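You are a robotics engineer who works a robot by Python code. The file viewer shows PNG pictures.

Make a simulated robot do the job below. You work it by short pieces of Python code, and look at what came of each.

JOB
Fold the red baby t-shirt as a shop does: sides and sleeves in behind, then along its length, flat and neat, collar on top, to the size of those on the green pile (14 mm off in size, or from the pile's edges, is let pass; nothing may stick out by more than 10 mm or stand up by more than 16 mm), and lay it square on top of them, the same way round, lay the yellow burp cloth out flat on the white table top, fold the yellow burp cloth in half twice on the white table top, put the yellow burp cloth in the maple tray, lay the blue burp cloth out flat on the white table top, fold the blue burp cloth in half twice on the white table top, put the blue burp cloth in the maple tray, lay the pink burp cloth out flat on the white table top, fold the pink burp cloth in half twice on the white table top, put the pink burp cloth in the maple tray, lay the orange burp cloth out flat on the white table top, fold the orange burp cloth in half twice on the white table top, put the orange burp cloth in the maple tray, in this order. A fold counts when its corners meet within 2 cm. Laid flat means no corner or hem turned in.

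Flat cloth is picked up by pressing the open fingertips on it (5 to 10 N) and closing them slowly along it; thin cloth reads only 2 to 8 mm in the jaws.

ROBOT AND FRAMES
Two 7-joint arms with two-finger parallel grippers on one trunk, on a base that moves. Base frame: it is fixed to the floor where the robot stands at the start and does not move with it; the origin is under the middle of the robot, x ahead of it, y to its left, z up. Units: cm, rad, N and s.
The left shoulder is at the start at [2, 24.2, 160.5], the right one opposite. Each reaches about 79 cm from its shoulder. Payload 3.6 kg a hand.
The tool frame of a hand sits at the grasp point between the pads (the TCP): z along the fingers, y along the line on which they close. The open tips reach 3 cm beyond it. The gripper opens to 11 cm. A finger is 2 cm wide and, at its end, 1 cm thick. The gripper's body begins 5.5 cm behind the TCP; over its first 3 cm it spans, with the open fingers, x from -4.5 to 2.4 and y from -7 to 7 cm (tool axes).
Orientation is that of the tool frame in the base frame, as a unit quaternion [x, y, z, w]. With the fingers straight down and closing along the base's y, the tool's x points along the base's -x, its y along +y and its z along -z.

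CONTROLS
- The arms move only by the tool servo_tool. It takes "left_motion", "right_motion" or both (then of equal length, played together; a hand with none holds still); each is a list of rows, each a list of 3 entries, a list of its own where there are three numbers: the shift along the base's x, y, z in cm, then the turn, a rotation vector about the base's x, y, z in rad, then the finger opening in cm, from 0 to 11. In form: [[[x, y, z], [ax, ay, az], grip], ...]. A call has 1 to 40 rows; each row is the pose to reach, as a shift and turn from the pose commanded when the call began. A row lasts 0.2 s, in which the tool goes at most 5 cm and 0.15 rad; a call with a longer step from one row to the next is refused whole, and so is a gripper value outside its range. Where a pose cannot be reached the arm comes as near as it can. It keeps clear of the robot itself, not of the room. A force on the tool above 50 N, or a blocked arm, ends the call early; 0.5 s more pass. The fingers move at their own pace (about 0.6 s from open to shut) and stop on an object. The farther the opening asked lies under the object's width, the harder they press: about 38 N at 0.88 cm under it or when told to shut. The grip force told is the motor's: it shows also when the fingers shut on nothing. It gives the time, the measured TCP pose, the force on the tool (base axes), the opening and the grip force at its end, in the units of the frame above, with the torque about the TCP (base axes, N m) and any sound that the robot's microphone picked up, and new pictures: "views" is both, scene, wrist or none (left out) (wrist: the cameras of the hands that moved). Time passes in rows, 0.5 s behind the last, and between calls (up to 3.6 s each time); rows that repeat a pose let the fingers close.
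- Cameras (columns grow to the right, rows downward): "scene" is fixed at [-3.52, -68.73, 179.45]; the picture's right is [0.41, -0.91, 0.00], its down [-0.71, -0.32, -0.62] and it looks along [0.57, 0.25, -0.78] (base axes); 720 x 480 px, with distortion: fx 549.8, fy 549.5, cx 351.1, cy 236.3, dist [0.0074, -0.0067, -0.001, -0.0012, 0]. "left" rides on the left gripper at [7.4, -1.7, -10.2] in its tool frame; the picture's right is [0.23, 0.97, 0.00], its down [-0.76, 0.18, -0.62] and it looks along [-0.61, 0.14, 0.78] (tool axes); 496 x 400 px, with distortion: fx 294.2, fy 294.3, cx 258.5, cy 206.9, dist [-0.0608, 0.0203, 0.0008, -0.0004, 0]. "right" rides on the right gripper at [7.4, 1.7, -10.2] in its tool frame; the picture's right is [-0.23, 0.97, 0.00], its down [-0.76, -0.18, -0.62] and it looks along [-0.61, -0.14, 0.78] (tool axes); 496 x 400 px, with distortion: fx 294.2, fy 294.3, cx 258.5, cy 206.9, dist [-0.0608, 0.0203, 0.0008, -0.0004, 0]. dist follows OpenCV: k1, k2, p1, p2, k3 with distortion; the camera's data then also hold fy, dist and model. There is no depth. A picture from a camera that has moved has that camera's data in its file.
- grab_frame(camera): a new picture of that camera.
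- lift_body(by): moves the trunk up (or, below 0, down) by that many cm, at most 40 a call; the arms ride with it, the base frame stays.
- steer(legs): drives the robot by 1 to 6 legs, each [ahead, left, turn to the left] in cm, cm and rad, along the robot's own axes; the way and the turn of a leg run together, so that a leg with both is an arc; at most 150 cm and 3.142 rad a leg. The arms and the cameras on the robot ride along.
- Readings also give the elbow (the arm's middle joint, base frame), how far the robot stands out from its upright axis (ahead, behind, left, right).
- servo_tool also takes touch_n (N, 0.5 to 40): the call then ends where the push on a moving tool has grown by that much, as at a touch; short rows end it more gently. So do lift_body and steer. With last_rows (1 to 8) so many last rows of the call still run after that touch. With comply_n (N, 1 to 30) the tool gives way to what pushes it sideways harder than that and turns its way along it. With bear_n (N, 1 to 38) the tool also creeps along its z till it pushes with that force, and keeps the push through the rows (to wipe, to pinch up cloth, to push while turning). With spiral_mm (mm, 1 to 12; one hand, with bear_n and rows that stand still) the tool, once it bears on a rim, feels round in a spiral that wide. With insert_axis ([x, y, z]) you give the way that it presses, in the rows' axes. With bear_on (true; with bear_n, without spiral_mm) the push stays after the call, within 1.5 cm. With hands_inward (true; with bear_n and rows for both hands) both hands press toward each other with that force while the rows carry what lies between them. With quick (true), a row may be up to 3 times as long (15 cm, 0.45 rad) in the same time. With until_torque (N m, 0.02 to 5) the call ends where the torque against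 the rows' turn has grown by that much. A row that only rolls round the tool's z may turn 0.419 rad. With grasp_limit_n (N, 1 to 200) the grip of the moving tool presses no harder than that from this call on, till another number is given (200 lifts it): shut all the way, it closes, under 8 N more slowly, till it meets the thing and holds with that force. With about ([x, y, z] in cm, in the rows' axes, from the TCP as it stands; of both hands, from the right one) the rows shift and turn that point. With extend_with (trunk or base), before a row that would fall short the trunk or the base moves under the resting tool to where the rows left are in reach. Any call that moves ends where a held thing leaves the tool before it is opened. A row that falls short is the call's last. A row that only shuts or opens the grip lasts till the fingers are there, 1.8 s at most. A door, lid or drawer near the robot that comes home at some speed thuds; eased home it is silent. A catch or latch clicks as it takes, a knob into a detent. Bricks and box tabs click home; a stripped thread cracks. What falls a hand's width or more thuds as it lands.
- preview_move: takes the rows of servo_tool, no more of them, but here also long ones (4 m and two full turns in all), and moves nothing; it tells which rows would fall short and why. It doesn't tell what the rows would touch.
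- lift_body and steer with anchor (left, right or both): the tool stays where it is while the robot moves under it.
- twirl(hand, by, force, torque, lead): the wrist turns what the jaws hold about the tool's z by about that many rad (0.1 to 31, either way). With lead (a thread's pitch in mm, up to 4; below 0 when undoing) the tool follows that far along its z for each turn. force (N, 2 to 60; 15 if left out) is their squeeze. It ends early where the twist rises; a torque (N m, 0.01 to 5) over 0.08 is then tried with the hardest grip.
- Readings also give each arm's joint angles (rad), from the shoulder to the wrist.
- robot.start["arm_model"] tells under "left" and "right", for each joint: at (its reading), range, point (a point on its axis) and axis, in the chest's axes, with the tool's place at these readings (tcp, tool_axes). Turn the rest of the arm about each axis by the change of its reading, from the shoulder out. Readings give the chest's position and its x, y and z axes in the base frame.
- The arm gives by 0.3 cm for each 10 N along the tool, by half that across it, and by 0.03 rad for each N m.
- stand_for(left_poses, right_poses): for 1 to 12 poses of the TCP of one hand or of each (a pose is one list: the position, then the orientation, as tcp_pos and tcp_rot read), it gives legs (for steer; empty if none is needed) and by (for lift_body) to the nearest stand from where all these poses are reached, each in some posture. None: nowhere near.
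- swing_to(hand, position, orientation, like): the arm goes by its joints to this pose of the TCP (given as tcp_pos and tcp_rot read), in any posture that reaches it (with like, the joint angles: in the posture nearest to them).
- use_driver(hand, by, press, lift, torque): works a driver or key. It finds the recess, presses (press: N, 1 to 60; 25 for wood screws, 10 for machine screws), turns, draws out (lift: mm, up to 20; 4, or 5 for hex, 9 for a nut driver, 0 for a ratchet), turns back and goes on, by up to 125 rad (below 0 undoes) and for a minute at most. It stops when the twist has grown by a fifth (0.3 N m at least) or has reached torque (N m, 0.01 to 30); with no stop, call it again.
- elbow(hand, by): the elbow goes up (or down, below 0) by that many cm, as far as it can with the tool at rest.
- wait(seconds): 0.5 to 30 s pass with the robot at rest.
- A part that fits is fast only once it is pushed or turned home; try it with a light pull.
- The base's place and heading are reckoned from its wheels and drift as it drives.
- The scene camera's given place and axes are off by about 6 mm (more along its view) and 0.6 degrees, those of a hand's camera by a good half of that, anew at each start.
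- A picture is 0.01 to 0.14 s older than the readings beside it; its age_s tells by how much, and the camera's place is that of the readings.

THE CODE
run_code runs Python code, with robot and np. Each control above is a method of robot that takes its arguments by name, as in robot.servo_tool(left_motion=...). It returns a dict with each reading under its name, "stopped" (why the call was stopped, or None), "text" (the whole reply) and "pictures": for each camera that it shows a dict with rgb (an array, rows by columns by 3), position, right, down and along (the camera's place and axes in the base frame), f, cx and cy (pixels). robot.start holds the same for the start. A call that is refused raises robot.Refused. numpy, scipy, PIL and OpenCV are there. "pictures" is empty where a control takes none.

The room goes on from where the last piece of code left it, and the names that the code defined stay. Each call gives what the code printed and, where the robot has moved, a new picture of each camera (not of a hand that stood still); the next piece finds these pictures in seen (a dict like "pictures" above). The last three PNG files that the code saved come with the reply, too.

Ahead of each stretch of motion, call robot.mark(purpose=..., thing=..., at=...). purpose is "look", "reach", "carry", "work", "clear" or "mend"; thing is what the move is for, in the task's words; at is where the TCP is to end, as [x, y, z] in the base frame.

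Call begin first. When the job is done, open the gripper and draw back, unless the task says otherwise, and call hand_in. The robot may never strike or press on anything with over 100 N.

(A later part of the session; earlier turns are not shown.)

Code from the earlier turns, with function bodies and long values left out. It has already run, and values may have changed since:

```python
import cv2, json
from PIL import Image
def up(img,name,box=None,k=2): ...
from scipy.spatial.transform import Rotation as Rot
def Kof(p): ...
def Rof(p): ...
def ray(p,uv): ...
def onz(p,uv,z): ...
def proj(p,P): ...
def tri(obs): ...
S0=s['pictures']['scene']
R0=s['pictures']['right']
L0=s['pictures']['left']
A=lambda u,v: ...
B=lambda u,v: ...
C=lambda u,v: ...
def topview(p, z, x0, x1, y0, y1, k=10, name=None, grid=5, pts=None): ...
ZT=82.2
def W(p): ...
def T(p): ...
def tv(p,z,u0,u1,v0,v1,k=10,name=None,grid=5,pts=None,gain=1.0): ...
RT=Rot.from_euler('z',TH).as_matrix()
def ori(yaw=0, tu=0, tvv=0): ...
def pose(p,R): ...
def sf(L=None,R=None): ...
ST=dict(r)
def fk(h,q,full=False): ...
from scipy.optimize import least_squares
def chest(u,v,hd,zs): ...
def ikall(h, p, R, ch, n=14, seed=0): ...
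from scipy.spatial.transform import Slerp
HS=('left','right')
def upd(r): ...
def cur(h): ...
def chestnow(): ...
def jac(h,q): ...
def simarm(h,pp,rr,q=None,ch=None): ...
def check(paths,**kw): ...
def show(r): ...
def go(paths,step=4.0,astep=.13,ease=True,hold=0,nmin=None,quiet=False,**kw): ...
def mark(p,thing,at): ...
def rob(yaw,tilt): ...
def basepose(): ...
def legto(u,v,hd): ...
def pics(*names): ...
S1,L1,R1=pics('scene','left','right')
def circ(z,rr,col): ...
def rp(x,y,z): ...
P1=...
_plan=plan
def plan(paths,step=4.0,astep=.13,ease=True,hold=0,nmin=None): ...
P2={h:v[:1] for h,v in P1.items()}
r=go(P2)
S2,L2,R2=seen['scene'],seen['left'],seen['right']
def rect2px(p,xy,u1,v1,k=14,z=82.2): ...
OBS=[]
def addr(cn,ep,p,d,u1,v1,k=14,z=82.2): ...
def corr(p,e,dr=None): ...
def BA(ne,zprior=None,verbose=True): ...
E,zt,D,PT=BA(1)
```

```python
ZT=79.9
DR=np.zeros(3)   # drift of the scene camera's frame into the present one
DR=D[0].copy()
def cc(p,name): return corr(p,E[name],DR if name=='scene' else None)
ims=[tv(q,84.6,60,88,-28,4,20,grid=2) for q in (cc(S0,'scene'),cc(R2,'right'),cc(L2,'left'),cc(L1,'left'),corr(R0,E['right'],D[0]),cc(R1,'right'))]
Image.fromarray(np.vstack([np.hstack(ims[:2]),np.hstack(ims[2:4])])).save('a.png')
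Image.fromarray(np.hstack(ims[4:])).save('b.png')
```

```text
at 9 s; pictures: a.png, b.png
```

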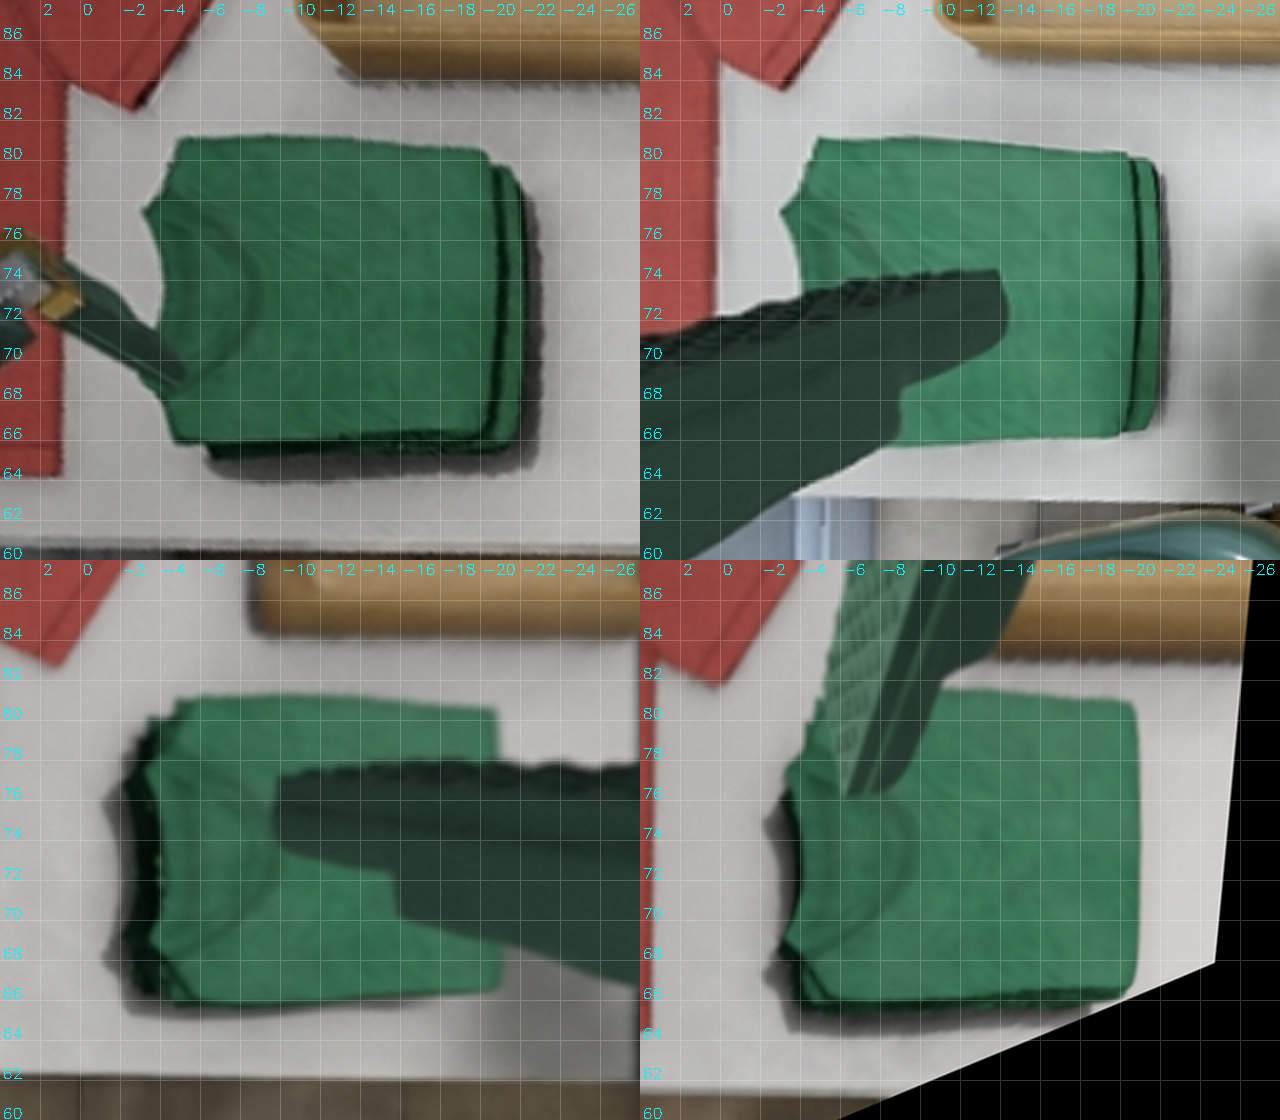

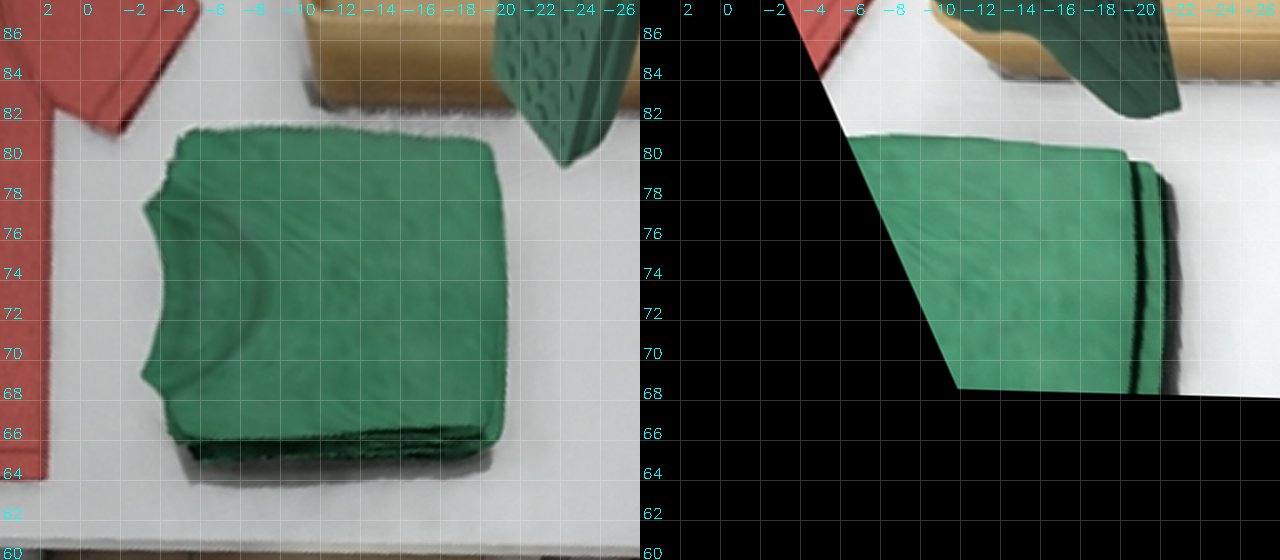

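```python
def simpath(h,q,ch,wps,n=8):
    o,Rc=ch;p,R=fk(h,q);p=o+Rc@p;R=Rot.from_matrix(RT@Rc@R);out=[]
    for p2,R2 in wps:
        ts=np.linspace(0,1,n+1)[1:];pp=p+np.outer(ts,np.array(p2)-p);rr=Slerp([0,1],Rot.concatenate([R,R2]))(ts)
        Q,El,err=simarm(h,pp,rr,q,ch);q=Q[-1];p,R=np.array(p2,float),R2
        print('  ',h,p,'q',q,'elb',El[-1],'maxv %.1f minz %.1f err %.1f'%(El[:,1].max(),El[:,2].min(),err.max()))
    return q
ch0=chestnow()
qL=simpath('left',ST['left_joint angles'],ch0,[(rp(42,-4,130),ori(-130,35))])
qR=simpath('right',ST['right_joint angles'],ch0,[(rp(44,-30,130),ori(175,25))])
for st in [(42,2,10,124),(43,3,20,124)]:
    print(st);ch=chest(*st)
    a=simpath('left',qL,ch,[([67,5,90],ori(-180)),([67,5,83],ori(-180)),([67,14,84],ori(-180)),([72,25,95],ori(-180,10)),([88,34,83],ori(-180,20)),([88,14,84],ori(-180,20))])
    b=simpath('right',qR,ch,[([88,-1,90],ori(180,15)),([88,-1,83],ori(180,15)),([88,19,84],ori(180,15))])
```

```text
left [ 70.09   3.02 130.  ] q [ 0.94  0.16 -1.37  1.82  1.03 -1.98 -0.36] elb [ 50.38  30.22 141.08] maxv 30.6 minz 136.9 err 0.0
   right [ 76.77 -22.19 130.  ] q [ 0.67  0.97 -0.87  2.04  1.29 -1.77 -1.46] elb [ 52.12 -45.79 145.06] maxv -45.8 minz 143.7 err 0.0
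(42, 2, 10, 124)
   left [67.  5. 90.] q [ 0.95  0.19 -1.53  1.99  1.72 -2.15 -0.84] elb [ 64.28  33.67 106.07] maxv 34.6 minz 106.0 err 0.0
   left [67.  5. 83.] q [ 0.78  0.2  -1.54  1.84  1.46 -2.02 -1.04] elb [ 60.8   33.28 101.95] maxv 33.6 minz 102.0 err 0.0
   left [67. 14. 84.] q [ 0.79  0.48 -1.49  2.04  1.47 -1.97 -1.16] elb [ 58.06  41.52 103.77] maxv 41.5 minz 102.1 err 0.0
   left [72. 25. 95.] q [ 0.97  0.84 -1.29  2.27  1.64 -1.97 -1.33] elb [ 55.18  50.52 111.76] maxv 50.5 minz 104.7 err 0.0
   left [88. 34. 83.] q [ 0.8   0.67 -1.15  1.47  1.18 -1.33 -2.16] elb [ 56.1   46.56 106.75] maxv 50.4 minz 106.7 err 0.0
   left [88. 14. 84.] q [ 0.84  0.25 -1.26  1.45  1.06 -1.61 -1.72] elb [ 62.04  35.32 104.01] maxv 45.6 minz 104.0 err 0.0
   right [88. -1. 90.] q [ 0.81  0.41 -1.09  1.73  1.35 -2.06 -1.23] elb [ 72.   -27.48 104.67] maxv -27.5 minz 104.7 err 0.0
   right [88. -1. 83.] q [ 0.72  0.38 -1.13  1.58  1.13 -1.82 -1.39] elb [ 70.12 -26.86 102.4 ] maxv -26.9 minz 102.4 err 0.0
   right [88. 19. 84.] q [ 0.93 -0.28 -1.2   0.78  1.01 -1.64 -1.45] elb [ 69.83  -6.25 107.28] maxv -6.3 minz 102.3 err 0.0
(43, 3, 20, 124)
   left [67.  5. 90.] q [ 0.96  0.03 -1.57  1.88  1.72 -2.15 -0.94] elb [ 61.32  33.23 106.07] maxv 37.5 minz 106.0 err 0.0
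   left [67.  5. 83.] q [ 0.79  0.04 -1.59  1.74  1.46 -2.01 -1.15] elb [ 58.    32.51 102.  ] maxv 33.2 minz 102.0 err 0.0
   left [67. 14. 84.] q [ 0.83  0.31 -1.54  1.93  1.49 -1.99 -1.25] elb [ 55.44  40.54 103.39] maxv 40.5 minz 102.1 err 0.0
   left [72. 25. 95.] q [ 1.03  0.62 -1.34  2.15  1.66 -2.01 -1.4 ] elb [ 53.26  49.29 110.63] maxv 49.3 minz 104.3 err 0.0
   left [88. 34. 83.] q [ 0.87  0.42 -1.18  1.31  1.17 -1.36 -2.27] elb [ 54.83  44.12 105.73] maxv 49.0 minz 105.7 err 0.0
   left [88. 14. 84.] q [ 0.86  0.04 -1.29  1.28  1.03 -1.57 -1.85] elb [ 59.84  33.06 104.13] maxv 43.2 minz 104.1 err 0.0
   right [88. -1. 90.] q [ 0.72  0.67 -1.04  1.96  1.4  -2.08 -1.06] elb [ 76.24 -28.97 105.41] maxv -29.0 minz 105.4 err 0.0
   right [88. -1. 83.] q [ 0.61  0.62 -1.07  1.81  1.15 -1.85 -1.22] elb [ 74.17 -28.5  102.88] maxv -28.5 minz 102.9 err 0.0
   right [88. 19. 84.] q [ 0.83  0.01 -1.15  1.19  1.08 -1.86 -1.2 ] elb [ 74.82  -8.7  103.95] maxv -8.7 minz 102.0 err 0.0
at 9 s; pictures: none, as the robot has not moved
```

```python
def nullmove(h,q,ch,dz):
    o,Rc=ch;q=np.array(q,float);p0,R0_=fk(h,q);z0=fk(h,q,True)[2][3][2]
    for it in range(200):
        a,b,J=jac(h,q);n=np.linalg.svd(J)[2][-1];z=fk(h,q,True)[2][3][2];g=(fk(h,q+n*1e-3,True)[2][3][2]-z)/1e-3
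        if abs(z-z0-dz)<.1 or abs(g)<.5: break
        q=q+n*np.clip((z0+dz-z)/g,-.03,.03)
        a,b,J=jac(h,q);e=np.r_[(p0-a)/100,Rot.from_matrix(R0_@b.T).as_rotvec()];q=q+np.linalg.pinv(J)@e
    print('   null',h,q,o+Rc@fk(h,q,True)[2][3]);return q
def rz(a): return Rot.from_euler('z',a,degrees=True)
dh=38-basepose()[1]
qL=simpath('left',ST['left_joint angles'],ch0,[(rp(38,-12,127),rz(-dh)*ori(-180,25,0))])
qR=simpath('right',ST['right_joint angles'],ch0,[(rp(42,-28,128),rz(-dh)*ori(150,20,0))])
ch=chest(43,-1,38,125)
a=simpath('left',qL,ch,[([67,5,88],ori(-180)),([67,5,83],ori(-180))])
a=nullmove('left',a,ch,-3)
a=simpath('left',a,ch,[([67,9,88],ori(-180)),([67,14,84],ori(-180)),([67,22,90],ori(-180)),([67,29,83],ori(-180)),([67,25,89],ori(-180)),([67,20,84],ori(-180))])
b=simpath('right',qR,ch,[([88,-1,90],ori(150,0)),([88,-1,83],ori(150,0)),([88,9,95],ori(180,15)),([88,19,84],ori(210,15)),([88,34,83],ori(210,30,17)),([88,25,95],ori(180,25,0)),([88,15,85],ori(150,0,0))])
```

```text
left [ 67.61  -5.57 127.  ] q [ 1.09  0.02 -1.56  1.62  1.21 -1.6  -1.7 ] elb [ 53.4   26.2  144.79] maxv 30.5 minz 137.2 err 0.0
   right [ 74.44 -20.59 128.  ] q [ 0.7   0.83 -0.93  2.    1.44 -2.14 -0.33] elb [ 54.03 -42.36 142.89] maxv -42.4 minz 142.9 err 0.0
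   left [67.  5. 88.] q [ 1.03 -0.1  -1.73  1.71  1.64 -1.89 -1.35] elb [ 53.91  30.75 108.87] maxv 34.3 minz 108.9 err 0.0
   left [67.  5. 83.] q [ 0.93 -0.1  -1.76  1.59  1.49 -1.8  -1.46] elb [ 52.35  29.63 106.08] maxv 30.6 minz 106.1 err 0.0
   null left [ 0.79 -0.08 -1.62  1.59  1.43 -1.96 -1.49] [ 50.05  28.44 103.08]
   left [67.  9. 88.] q [ 0.9   0.02 -1.57  1.76  1.61 -2.07 -1.41] elb [ 50.37  32.66 105.71] maxv 32.7 minz 103.4 err 0.0
   left [67. 14. 84.] q [ 0.83  0.14 -1.53  1.72  1.48 -1.95 -1.62] elb [ 46.97  34.87 104.09] maxv 34.9 minz 104.1 err 0.0
   left [67. 22. 90.] q [ 0.97  0.33 -1.44  1.85  1.69 -2.03 -1.67] elb [ 45.02  40.82 108.25] maxv 40.8 minz 104.6 err 0.0
   left [67. 29. 83.] q [ 0.84  0.42 -1.36  1.65  1.48 -1.82 -2.05] elb [ 40.96  41.12 105.62] maxv 41.1 minz 105.6 err 0.0
   left [67. 25. 89.] q [ 0.95  0.39 -1.4   1.82  1.65 -1.99 -1.78] elb [ 43.34  41.67 107.92] maxv 41.7 minz 105.8 err 0.0
   left [67. 20. 84.] q [ 0.84  0.27 -1.46  1.73  1.48 -1.92 -1.77] elb [ 44.36  37.97 104.64] maxv 41.2 minz 104.6 err 0.0
   right [88. -1. 90.] q [ 0.58  0.93 -0.88  2.    1.67 -1.99 -0.44] elb [ 84.   -29.67 108.95] maxv -26.4 minz 108.9 err 0.0
   right [88. -1. 83.] q [ 0.45  0.85 -0.88  1.85  1.45 -1.82 -0.61] elb [ 81.92 -29.04 105.79] maxv -29.0 minz 105.8 err 0.0
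   right [88.  9. 95.] q [ 0.84  0.65 -1.05  1.96  1.64 -2.32 -0.59] elb [ 85.94 -19.37 108.39] maxv -19.4 minz 105.9 err 0.0
   right [88. 19. 84.] q [ 0.8   0.29 -1.13  1.38  1.18 -1.91 -1.47] elb [ 81.34  -9.81 104.55] maxv -9.8 minz 104.6 err 0.0
   right [88. 34. 83.] q [ 0.92 -0.1  -1.29  0.79  0.65 -1.27 -1.56] elb [ 75.52   1.18 107.08] maxv 1.2 minz 104.6 err 0.0
   right [88. 25. 95.] q [ 0.82  0.03 -0.86  1.38  1.07 -2.37 -0.84] elb [ 77.74  -2.98 105.16] maxv 0.1 minz 105.2 err 0.0
   right [88. 15. 85.] q [ 0.54  0.19 -0.56  1.44  1.26 -2.27 -0.6 ] elb [ 76.35 -11.16  99.81] maxv -3.9 minz 99.8 err 0.0
at 9 s; pictures: none, as the robot has not moved
```

```python
up(R2['rgb'],'a.png',(360,0,496,200),5);up(L2['rgb'],'b.png',(0,0,140,110),6)
Rc2=cc(R2,'right');Lc2=cc(L2,'left')
b,hd=basepose()
def torob(P):
    P=np.atleast_2d(P);return rz(-hd).apply(T(P)-[b[0],b[1],0])
for z in (0,8,16): print(z,torob(onz(Rc2,[(413,12),(425,3),(411,130),(408,110),(407,50)],z)),torob(onz(Lc2,[(70,25),(63,48)],z)))
R0c=corr(R0,E['right'],D[0])
print('leg foot',T(onz(R0c,[B(660,18),B(1105,262)],0)),'leg top scene',T(onz(cc(S0,'scene'),[A(500,1100)],72)))
```

```text
0 [[ 13.29 -21.57   0.  ]
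 [  9.37 -23.25   0.  ]
 [ 15.5   24.7    0.  ]
 [ 16.41  15.06   0.  ]
 [ 15.81  -9.24   0.  ]] [[ 16.11 -19.92   0.  ]
 [ 12.08 -27.58   0.  ]]
8 [[ 14.72 -22.85   8.  ]
 [ 11.04 -24.43   8.  ]
 [ 16.8   20.61   8.  ]
 [ 17.65  11.56   8.  ]
 [ 17.09 -11.27   8.  ]] [[ 17.37 -18.18   8.  ]
 [ 13.58 -25.37   8.  ]]
16 [[ 16.15 -24.13  16.  ]
 [ 12.7  -25.61  16.  ]
 [ 18.09  16.51  16.  ]
 [ 18.89   8.05  16.  ]
 [ 18.37 -13.3   16.  ]] [[ 18.62 -16.45  16.  ]
 [ 15.09 -23.17  16.  ]]
leg foot [[ 63.04 -27.17   0.  ]
 [ 65.62  38.17  -0.  ]] leg top scene [ 62.56 -30.79  72.  ]
at 9 s; pictures: a.png, b.png
```

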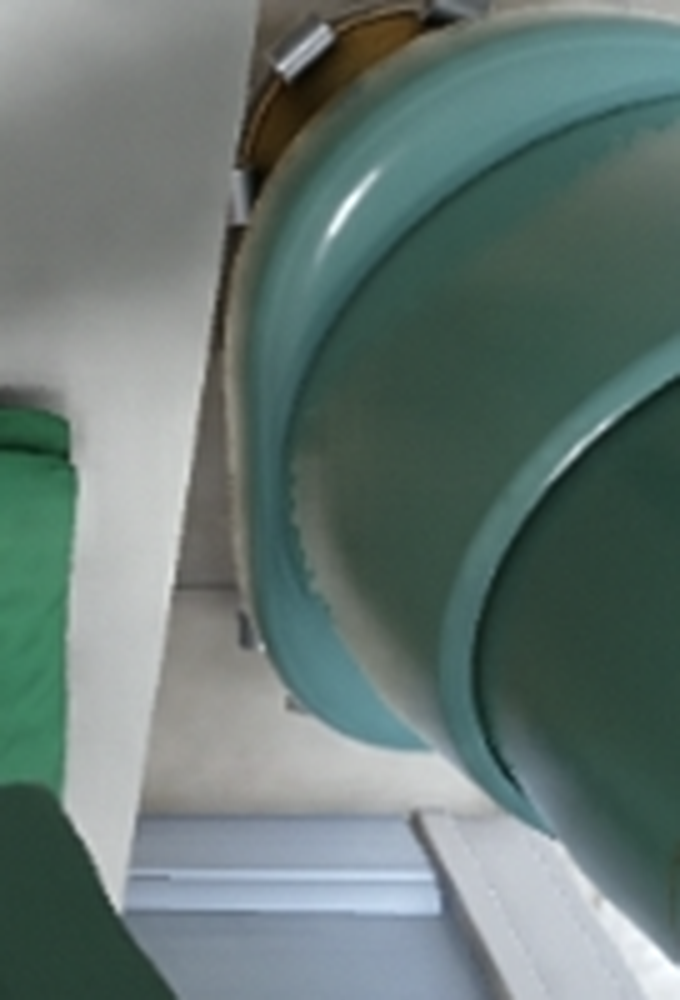

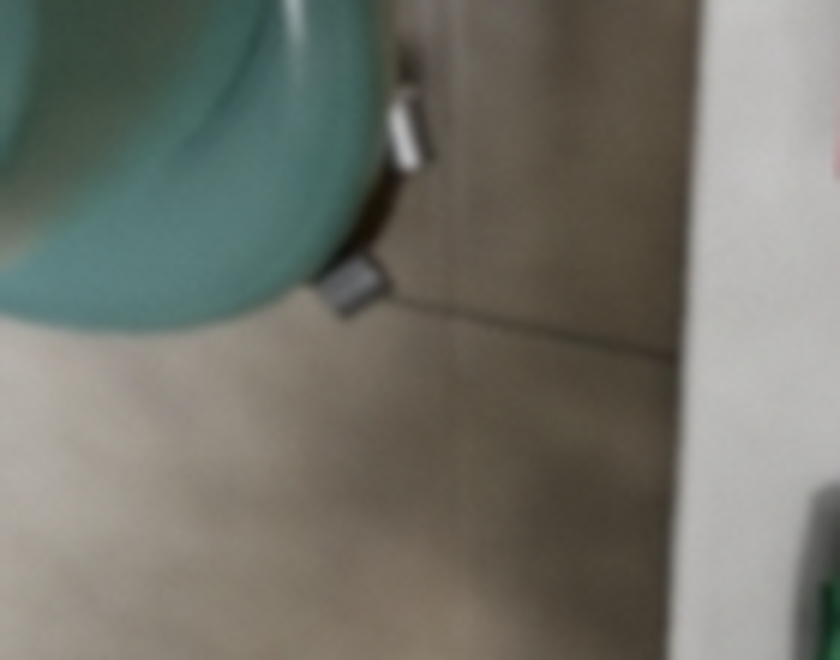

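```python
P={'left':[(rp(38,-12,127),rz(-dh)*ori(-180,25,0),3)],'right':[(rp(42,-28,128),rz(-dh)*ori(150,20,0),3)]}
check(P)
mark('reach','red baby t-shirt',[66,5,90])
r=go(P,quiet=True)
S3,L3,R3=pics('scene','left','right')
r=upd(robot.lift_body(by=-31.5));show(r);print(r['stands out'],r['chest position'])
```

```text
19 rows: every row is in reach
  left q_end [ 1.09  0.02 -1.55  1.62  1.21 -1.6  -1.7 ] elbow end [ 53.35  26.19 144.7 ] max v 30.6 min z 136.5 err 0.0
  right q_end [ 0.7   0.83 -0.93  2.    1.44 -2.14 -0.33] elbow end [ 54.03 -42.36 142.9 ] max v -42.4 min z 142.9 err 0.0
t=17.9 stopped: None
  left [67.63 -5.53 95.48] z [ 0.38 -0.19 -0.91] F [-0.02 -0.14 -1.1 ] op 3.05 0.1 elb [ 57.63  26.9  116.32] q [ 1.3   0.01 -1.71  1.72  1.25 -1.54 -1.53]
  right [ 74.13 -20.41  96.52] z [ 0.31 -0.15 -0.94] F [ 0.36 -0.48  0.3 ] op 2.99 0.2 elb [ 56.94 -44.16 114.3 ] q [ 0.9   0.95 -1.14  2.13  1.46 -2.05 -0.22]
[46.2, 32.5, 29.7, 55.1] [24.62, -18.44, 127.44]
at 18 s; pictures: scene, right, left
```

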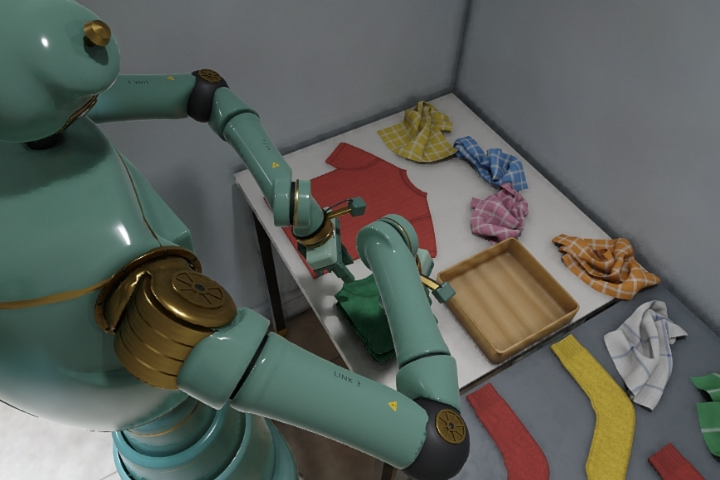

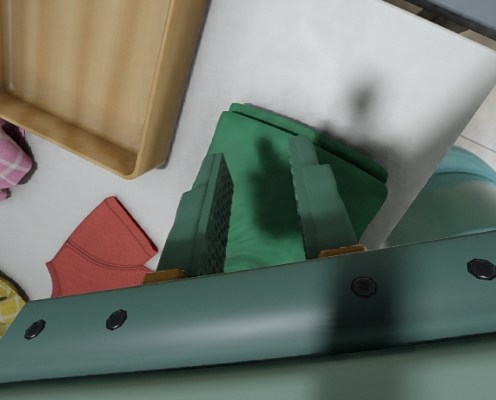

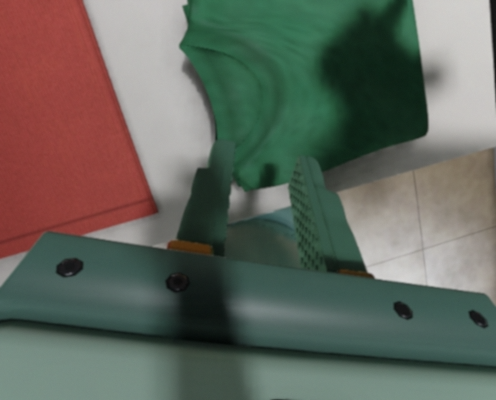

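```python
S4,L4,R4=seen['scene'],seen['left'],seen['right']
print(chestnow(),basepose(),ST['trunk travel left (down, up)'])
for dz in (-6,-10,-14,-17):
    q=nullmove('left',ST['left_joint angles'],chestnow(),dz)
tv(cc(L4,'left'),ZT+.35,55,100,-30,25,20,'a.png');tv(cc(R4,'right'),ZT+.35,55,110,-35,20,20,'b.png');
```

```text
(array([ 30.76,  -0.21, 127.44]), array([[ 0.98, -0.18,  0.08],
       [ 0.18,  0.98,  0.01],
       [-0.08,  0.  ,  1.  ]])) (array([28.06, -0.66]), np.float64(10.437716101060628)) [-38.9, 37.4]
   null left [ 1.07  0.02 -1.49  1.72  1.18 -1.76 -1.63] [ 54.53  26.4  110.33]
   null left [ 0.9  -0.01 -1.33  1.72  1.11 -1.89 -1.72] [ 51.83  25.13 106.64]
   null left [ 0.7  -0.08 -1.14  1.72  0.99 -2.03 -1.86] [ 47.88  22.34 102.89]
   null left [ 0.49 -0.2  -0.94  1.72  0.8  -2.1  -2.08] [ 43.18  17.92 100.4 ]
at 18 s; pictures: a.png, b.png
```

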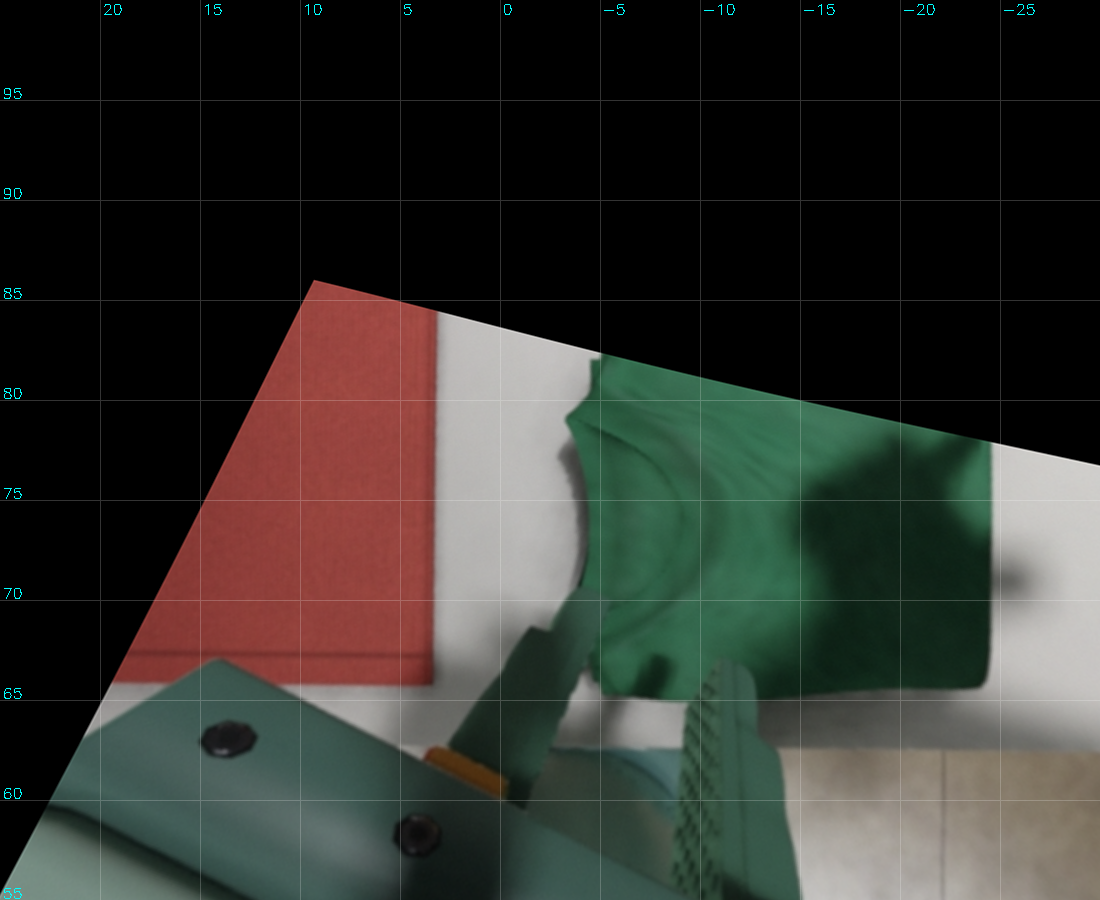

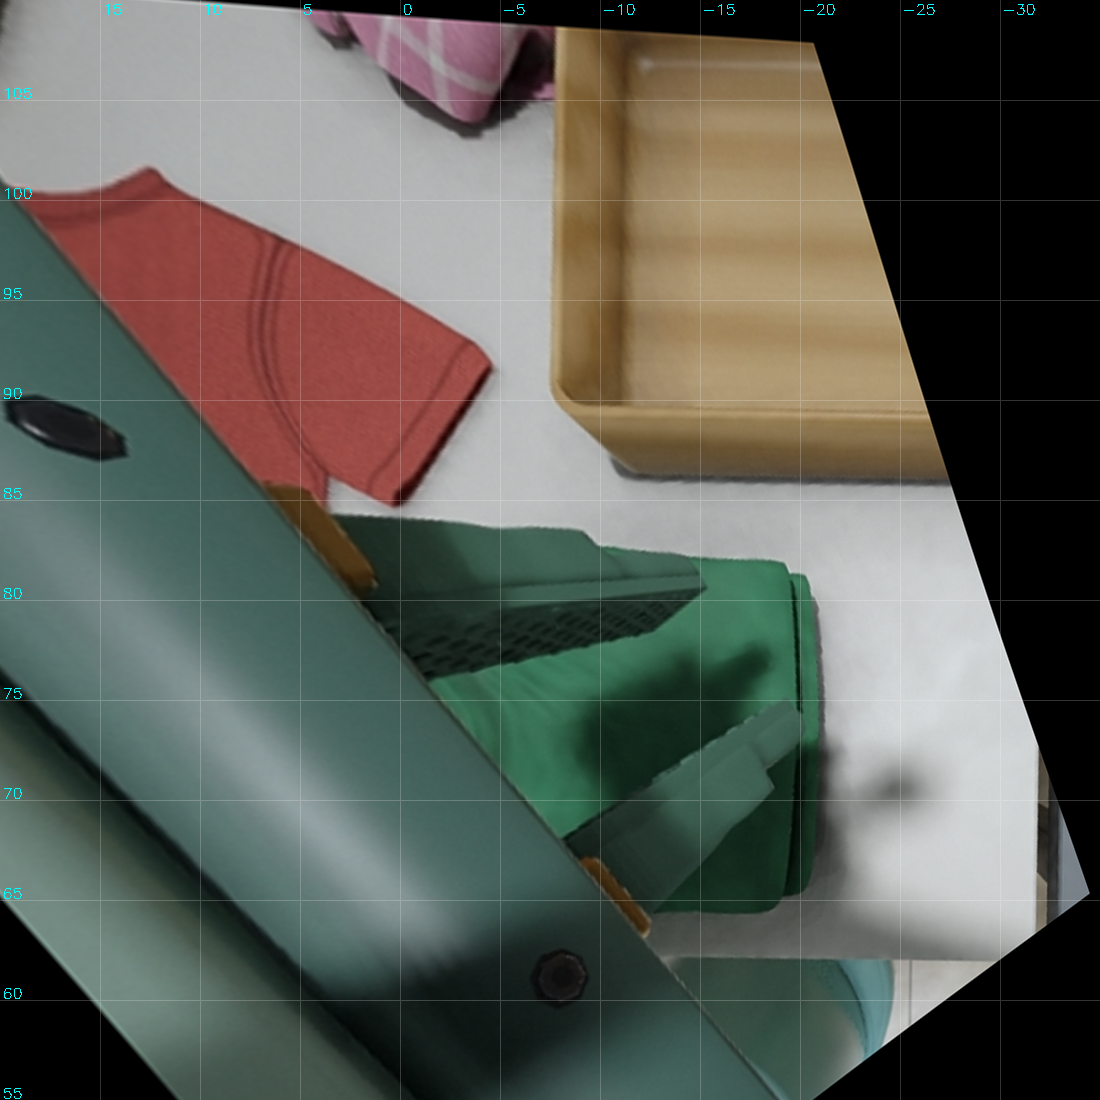

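```python
def hyp(st):
    b,hd=basepose();Rz_=rz(hd-st[2])
    return lambda p,R,g=None:(Rz_.apply(np.array(p,float)-[st[0],st[1],0])+[b[0],b[1],0],Rz_*R,g)
def prev(paths):
    rows={}
    for h,w in paths.items():
        p0,R0_,_=cur(h);prevv=np.zeros(3);rows[h]=[]
        for p,R,g in w:
            rv=(R*R0_.inv()).as_rotvec();m=np.linalg.norm(rv)
            if m>1.5:
                alt=rv-2*np.pi*rv/m
                if np.linalg.norm(alt-prevv)<np.linalg.norm(rv-prevv): rv=alt
            prevv=rv;rows[h].append([list(map(float,W(np.array(p)-p0))),list(map(float,rv)),float(g if g is not None else 3)])
    r=robot.preview_move(**{h+'_motion':v for h,v in rows.items()});print(r['text'])
for st in [(41,-2,38),(40,-1,33)]:
    f=hyp(st)
    Lw=[([67,5,88],ori(-180)),([67,5,83],ori(-180)),([67,9,88],ori(-180)),([67,14,84],ori(-180)),([67,29,83],ori(-180)),([67,25,89],ori(-180)),([67,20,84],ori(-180))]
    Rw=[([88,-1,90],ori(150,0)),([88,-1,83],ori(150,0)),([88,9,95],ori(180,15)),([88,19,84],ori(210,15)),([88,34,83],ori(210,30,17)),([88,25,95],ori(180,25,0)),([88,15,85],ori(150,0,0))]
    prev({'left':[f(*a) for a in Lw],'right':[f(*a) for a in Rw]})
```

```text
right hand would fall short: row 5 (row 5: the arm would meet the other arm; short by 2.5 cm and 0.07 rad; another posture of the arm reaches the last pose; with extend_with the robot looks for a place from which the rows are in reach)
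right hand would fall short: row 5 (row 5: the arm would meet the other arm; short by 2.8 cm and 0.07 rad; another posture of the arm reaches the last pose; with extend_with the robot looks for a place from which the rows are in reach)
at 18 s; pictures: scene
```

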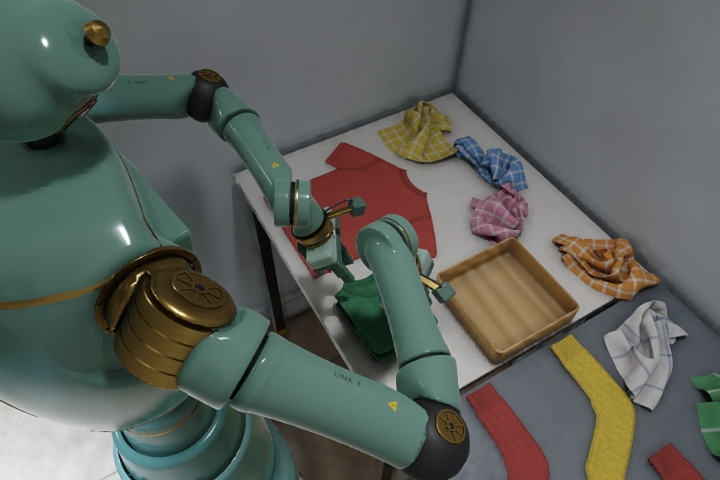

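```python
mark('reach','red baby t-shirt',[67,5,88])
r=upd(robot.elbow(hand='left',by=-12));show(r)
if T(r['left_elbow'])[2]<108:
    r=upd(robot.steer(legs=[legto(41.5,-1,38)]));show(r);print(basepose(),r['stands out'],chestnow())
S5,L5,R5=pics('scene','left','right')
tv(cc(L5,'left'),ZT+.35,55,105,-15,40,20,'a.png');tv(cc(R5,'right'),ZT+.35,60,115,-25,30,20,'b.png');
```

```text
t=19.1 stopped: None
  left [67.65 -5.55 95.43] z [ 0.37 -0.2  -0.91] F [-0.56  0.08  0.1 ] op 3.05 0.0 elb [ 49.76  23.69 104.36] q [ 0.79 -0.04 -1.22  1.71  1.06 -1.97 -1.8 ]
  right [ 74.12 -20.47  96.49] z [ 0.3  -0.15 -0.94] F [0.11 0.7  0.  ] op 2.99 0.1 elb [ 56.88 -44.09 114.22] q [ 0.9   0.94 -1.14  2.12  1.45 -2.05 -0.22]
t=21.1 stopped: None
  left [78.85 12.66 95.45] z [ 0.42 -0.   -0.91] F [-0.1 -0.2 -0.1] op 3.05 0.0 elb [ 49.34  30.67 104.77] q [ 0.79 -0.04 -1.23  1.72  1.05 -1.97 -1.79]
  right [91.5   2.59 96.48] z [ 0.34  0.   -0.94] F [-0.46  0.28  0.2 ] op 2.99 0.1 elb [ 87.26 -26.31 114.57] q [ 0.9   0.94 -1.14  2.12  1.45 -2.05 -0.22]
(array([41.31, -1.18]), np.float64(37.53861981074857)) [46.3, 31.9, 30.0, 55.0] (array([ 43.65,   0.47, 127.52]), array([[ 0.79, -0.61,  0.06],
       [ 0.61,  0.79,  0.05],
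       [-0.08,  0.  ,  1.  ]]))
at 21 s; pictures: scene, right, left, a.png, b.png
```

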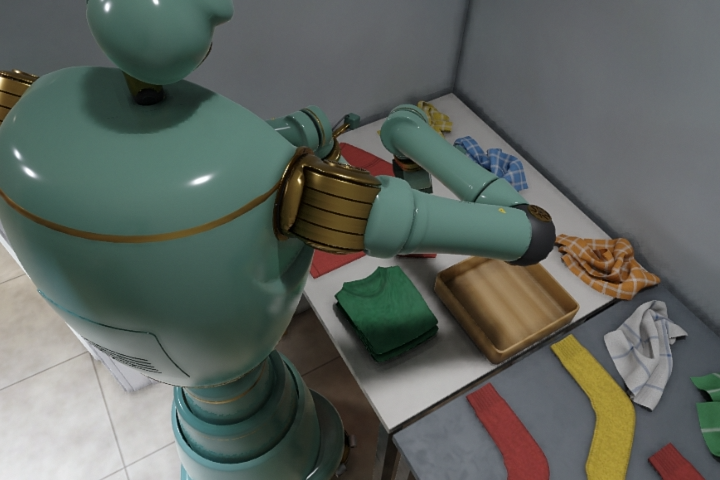

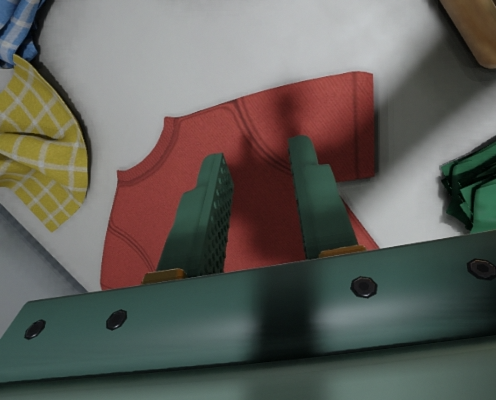

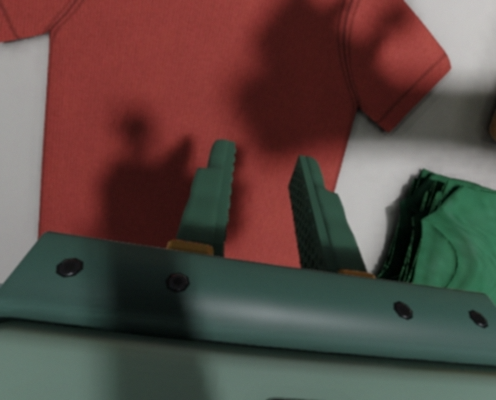

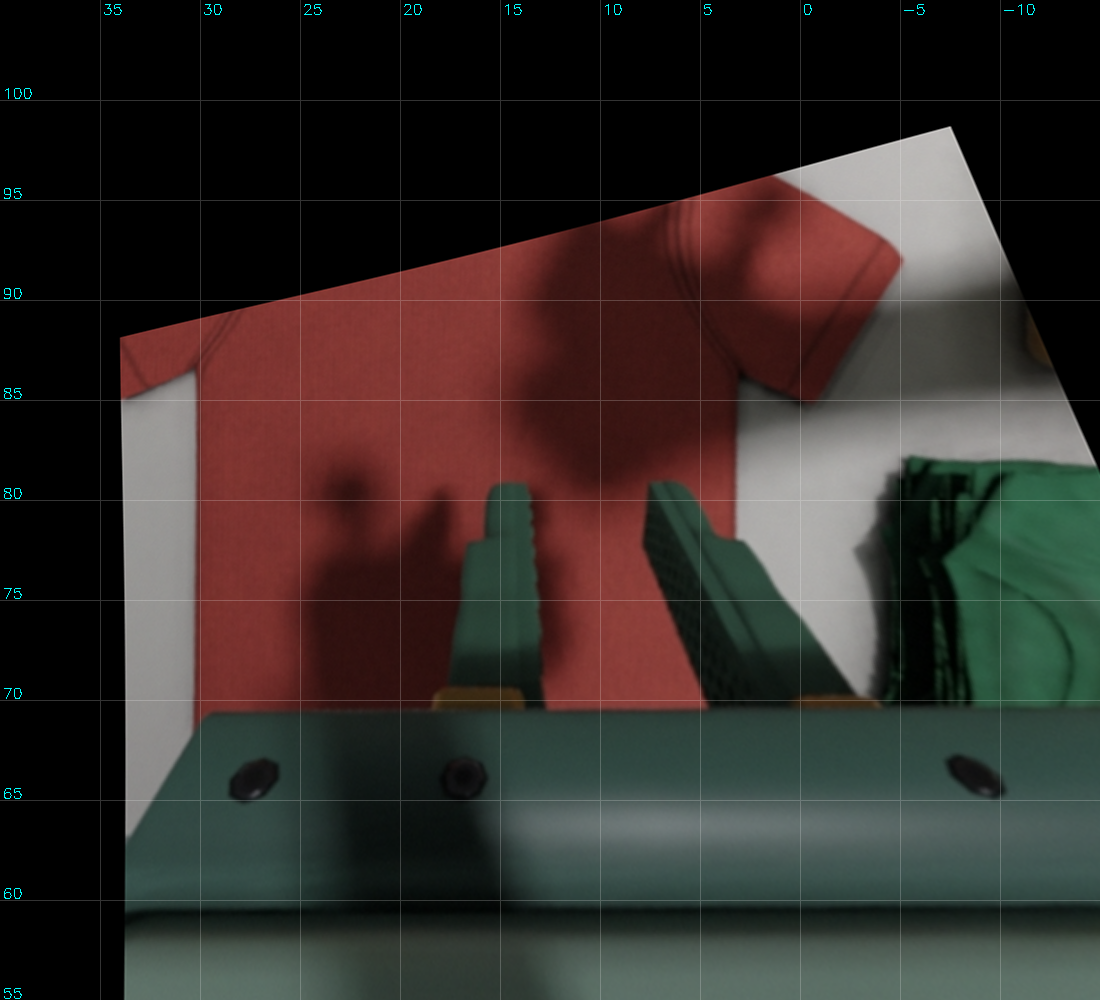

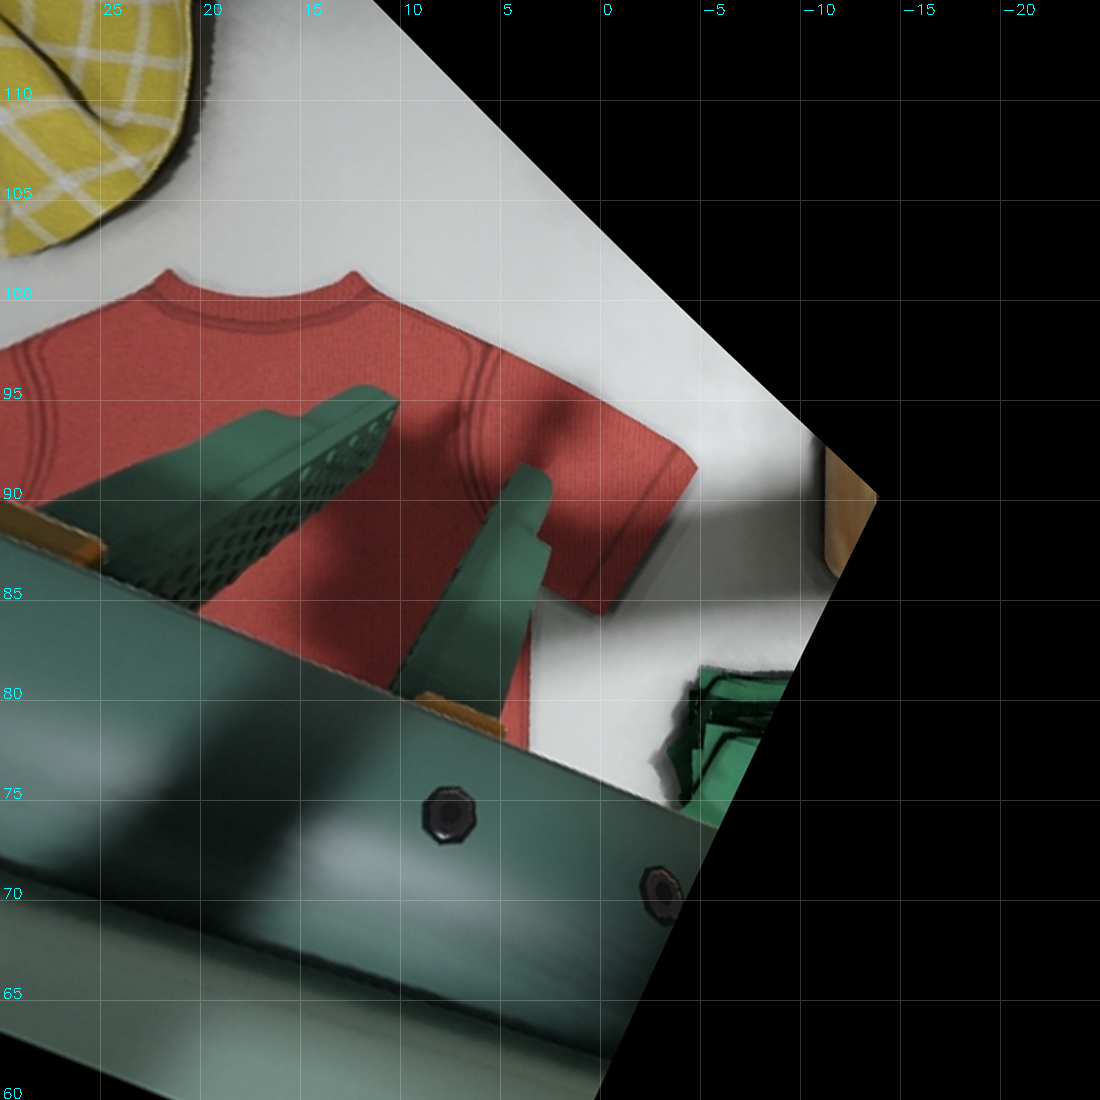

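```python
nrm=np.array([.539,.843,0]);cuff=np.array([88.1,-2.6,0])
gR=cuff+nrm*(0.7+1.4)
P={'left':[([69,6.5,90],ori(-180,5),2.8),([67.5,5.4,85.3],ori(-180),2.8)],'right':[(gR+[0.5,.5,90],ori(147.4,4),2.8),(gR+[0,0,85.3],ori(147.4),2.8)]}
check(P)
mark('reach','red baby t-shirt',[67.5,5.4,83.3])
r=go(P)
L6,R6=pics('left','right')
def near(h,p,name,z=None,d=9,k=45,c=None):
    c=cur(h)[0] if c is None else c
    return tv(cc(p,h),ZT+.4 if z is None else z,round(c[0])-d,round(c[0])+d,round(c[1])-d,round(c[1])+d,k,name,grid=2,pts=[c])
Image.fromarray(np.hstack([near('left',L6,None,k=35),near('right',R6,None,k=35)])).save('a.png')
```

```text
7 rows: every row is in reach
  left q_end [ 0.58 -0.12 -1.36  1.58  1.27 -2.23 -1.55] elbow end [ 46.34  24.83 100.75] max v 30.1 min z 100.7 err 0.0
  right q_end [ 0.69  0.95 -1.1   1.85  1.47 -1.65 -0.59] elbow end [ 84.59 -28.49 111.47] max v -26.7 min z 111.5 err 0.0
t=23.3 stopped: None
  > left joints allow a turn about the tool's z of: [1.571, -0.698]
  > right joints allow a turn about the tool's z of: [3.491, -2.443]
  left [67.49  5.52 85.4 ] z [ 0. -0. -1.] F [-0.12  0.66  0.2 ] op 2.86 0.1 elb [ 46.76  25.58 100.78] q [ 0.58 -0.11 -1.38  1.6   1.28 -2.23 -1.54]
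  right [89.4  -0.84 85.11] z [ 0.  0. -1.] F [ 0.02  0.14 -1.  ] op 2.79 0.2 elb [ 84.8  -28.6  111.47] q [ 0.69  0.95 -1.11  1.85  1.46 -1.64 -0.59]
at 23 s; pictures: scene, right, left, a.png
```

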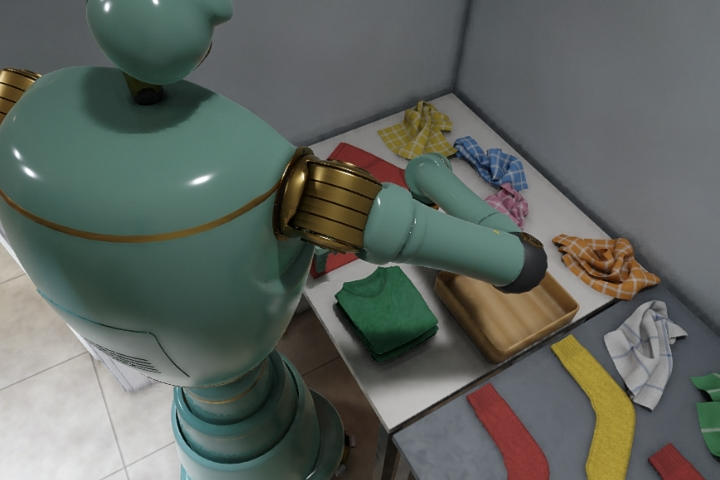

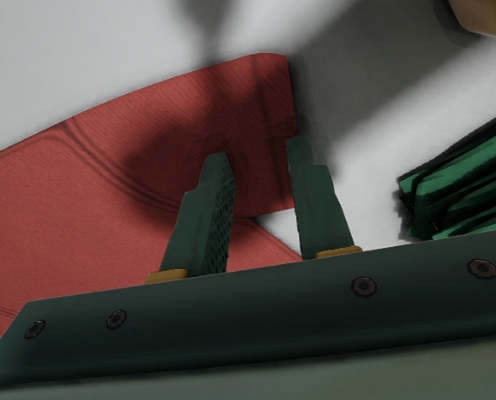

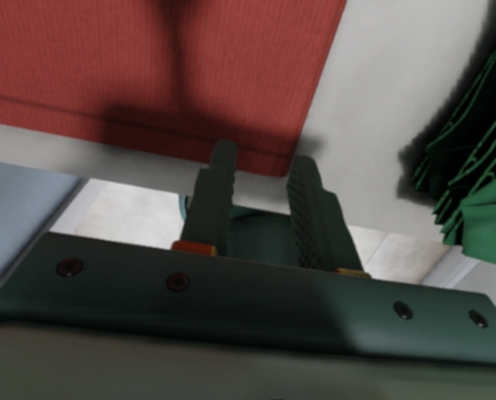

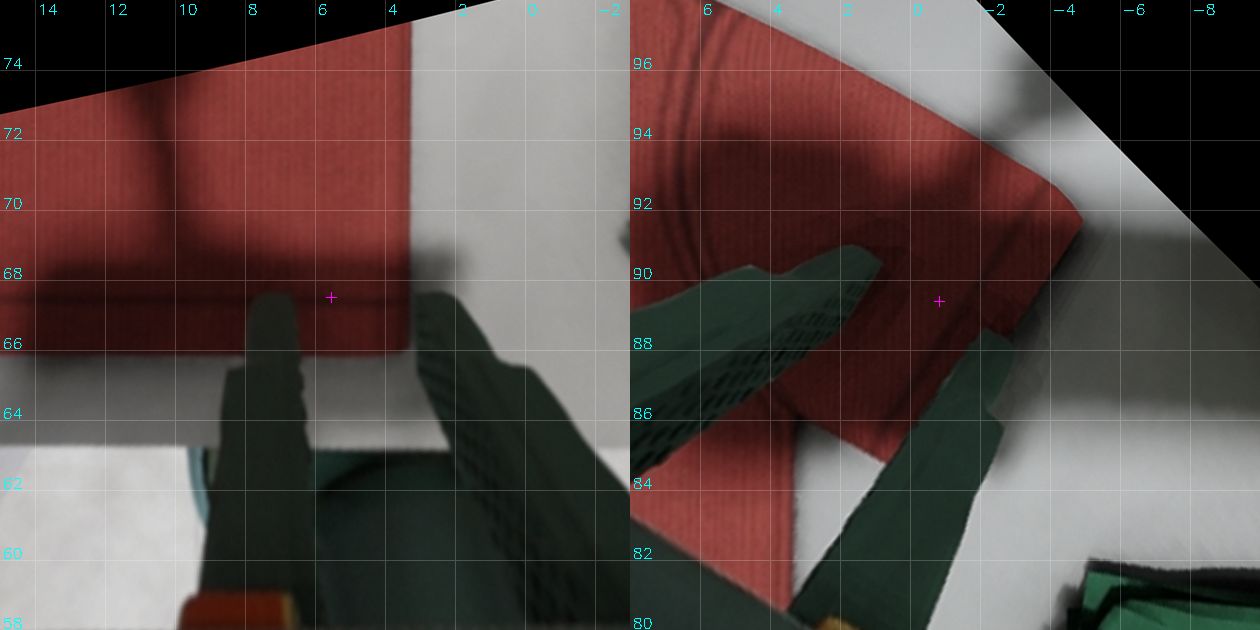

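```python
def tips(h,p):
    pos=np.array(ST[h+'_tcp_pos']);R=Rot.from_quat(ST[h+'_tcp_rot']);o=ST[h+'_opening']/2
    P=[pos+R.apply([x,sg*(o+t),3]) for sg in(1,-1) for x,t in((1,0),(1,1),(-1,0))]
    uv=proj(cc(p,h),P);im=cv2.resize(p['rgb'],None,fx=5,fy=5,interpolation=cv2.INTER_CUBIC);im=np.clip(im*1.8,0,255).astype(np.uint8)
    for q in uv: cv2.drawMarker(im,tuple(((q+.5)*5).astype(int)),(255,255,0),cv2.MARKER_CROSS,12,1)
    return im[550:1100,900:1700]
Image.fromarray(np.hstack([tips('left',L6),tips('right',R6)])).save('a.png')
r=go({h:[(cur(h)[0]*[1,1,0]+[0,0,82.3],None,None)] for h in HS},step=.5,ease=False,touch_n=3)
```

```text
t=25.1 stopped: stopped in row 7 (left hand): the force on the tool changed by as much as was asked; the commanded pose now lies on the row's line, as far along as the tool got
  > left joints allow a turn about the tool's z of: [1.396, -0.698]
  > right joints allow a turn about the tool's z of: [3.665, -2.269]
  > stopped in row 7 (left hand): the force on the tool changed by as much as was asked; the commanded pose now lies on the row's line, as far along as the tool got
  left [67.55  5.25 83.31] z [ 0.   -0.01 -1.  ] F [ 0.78 -0.05  2.  ] op 2.79 0.0 elb [ 46.24  25.12 100.49] q [ 0.58 -0.11 -1.4   1.53  1.2  -2.12 -1.62]
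  right [89.25 -0.85 83.38] z [ 0. -0. -1.] F [-0.64  0.02  1.5 ] op 2.79 0.1 elb [ 84.57 -28.25 110.64] q [ 0.66  0.93 -1.11  1.8   1.42 -1.6  -0.62]
at 25 s; pictures: scene, right, left, a.png
```

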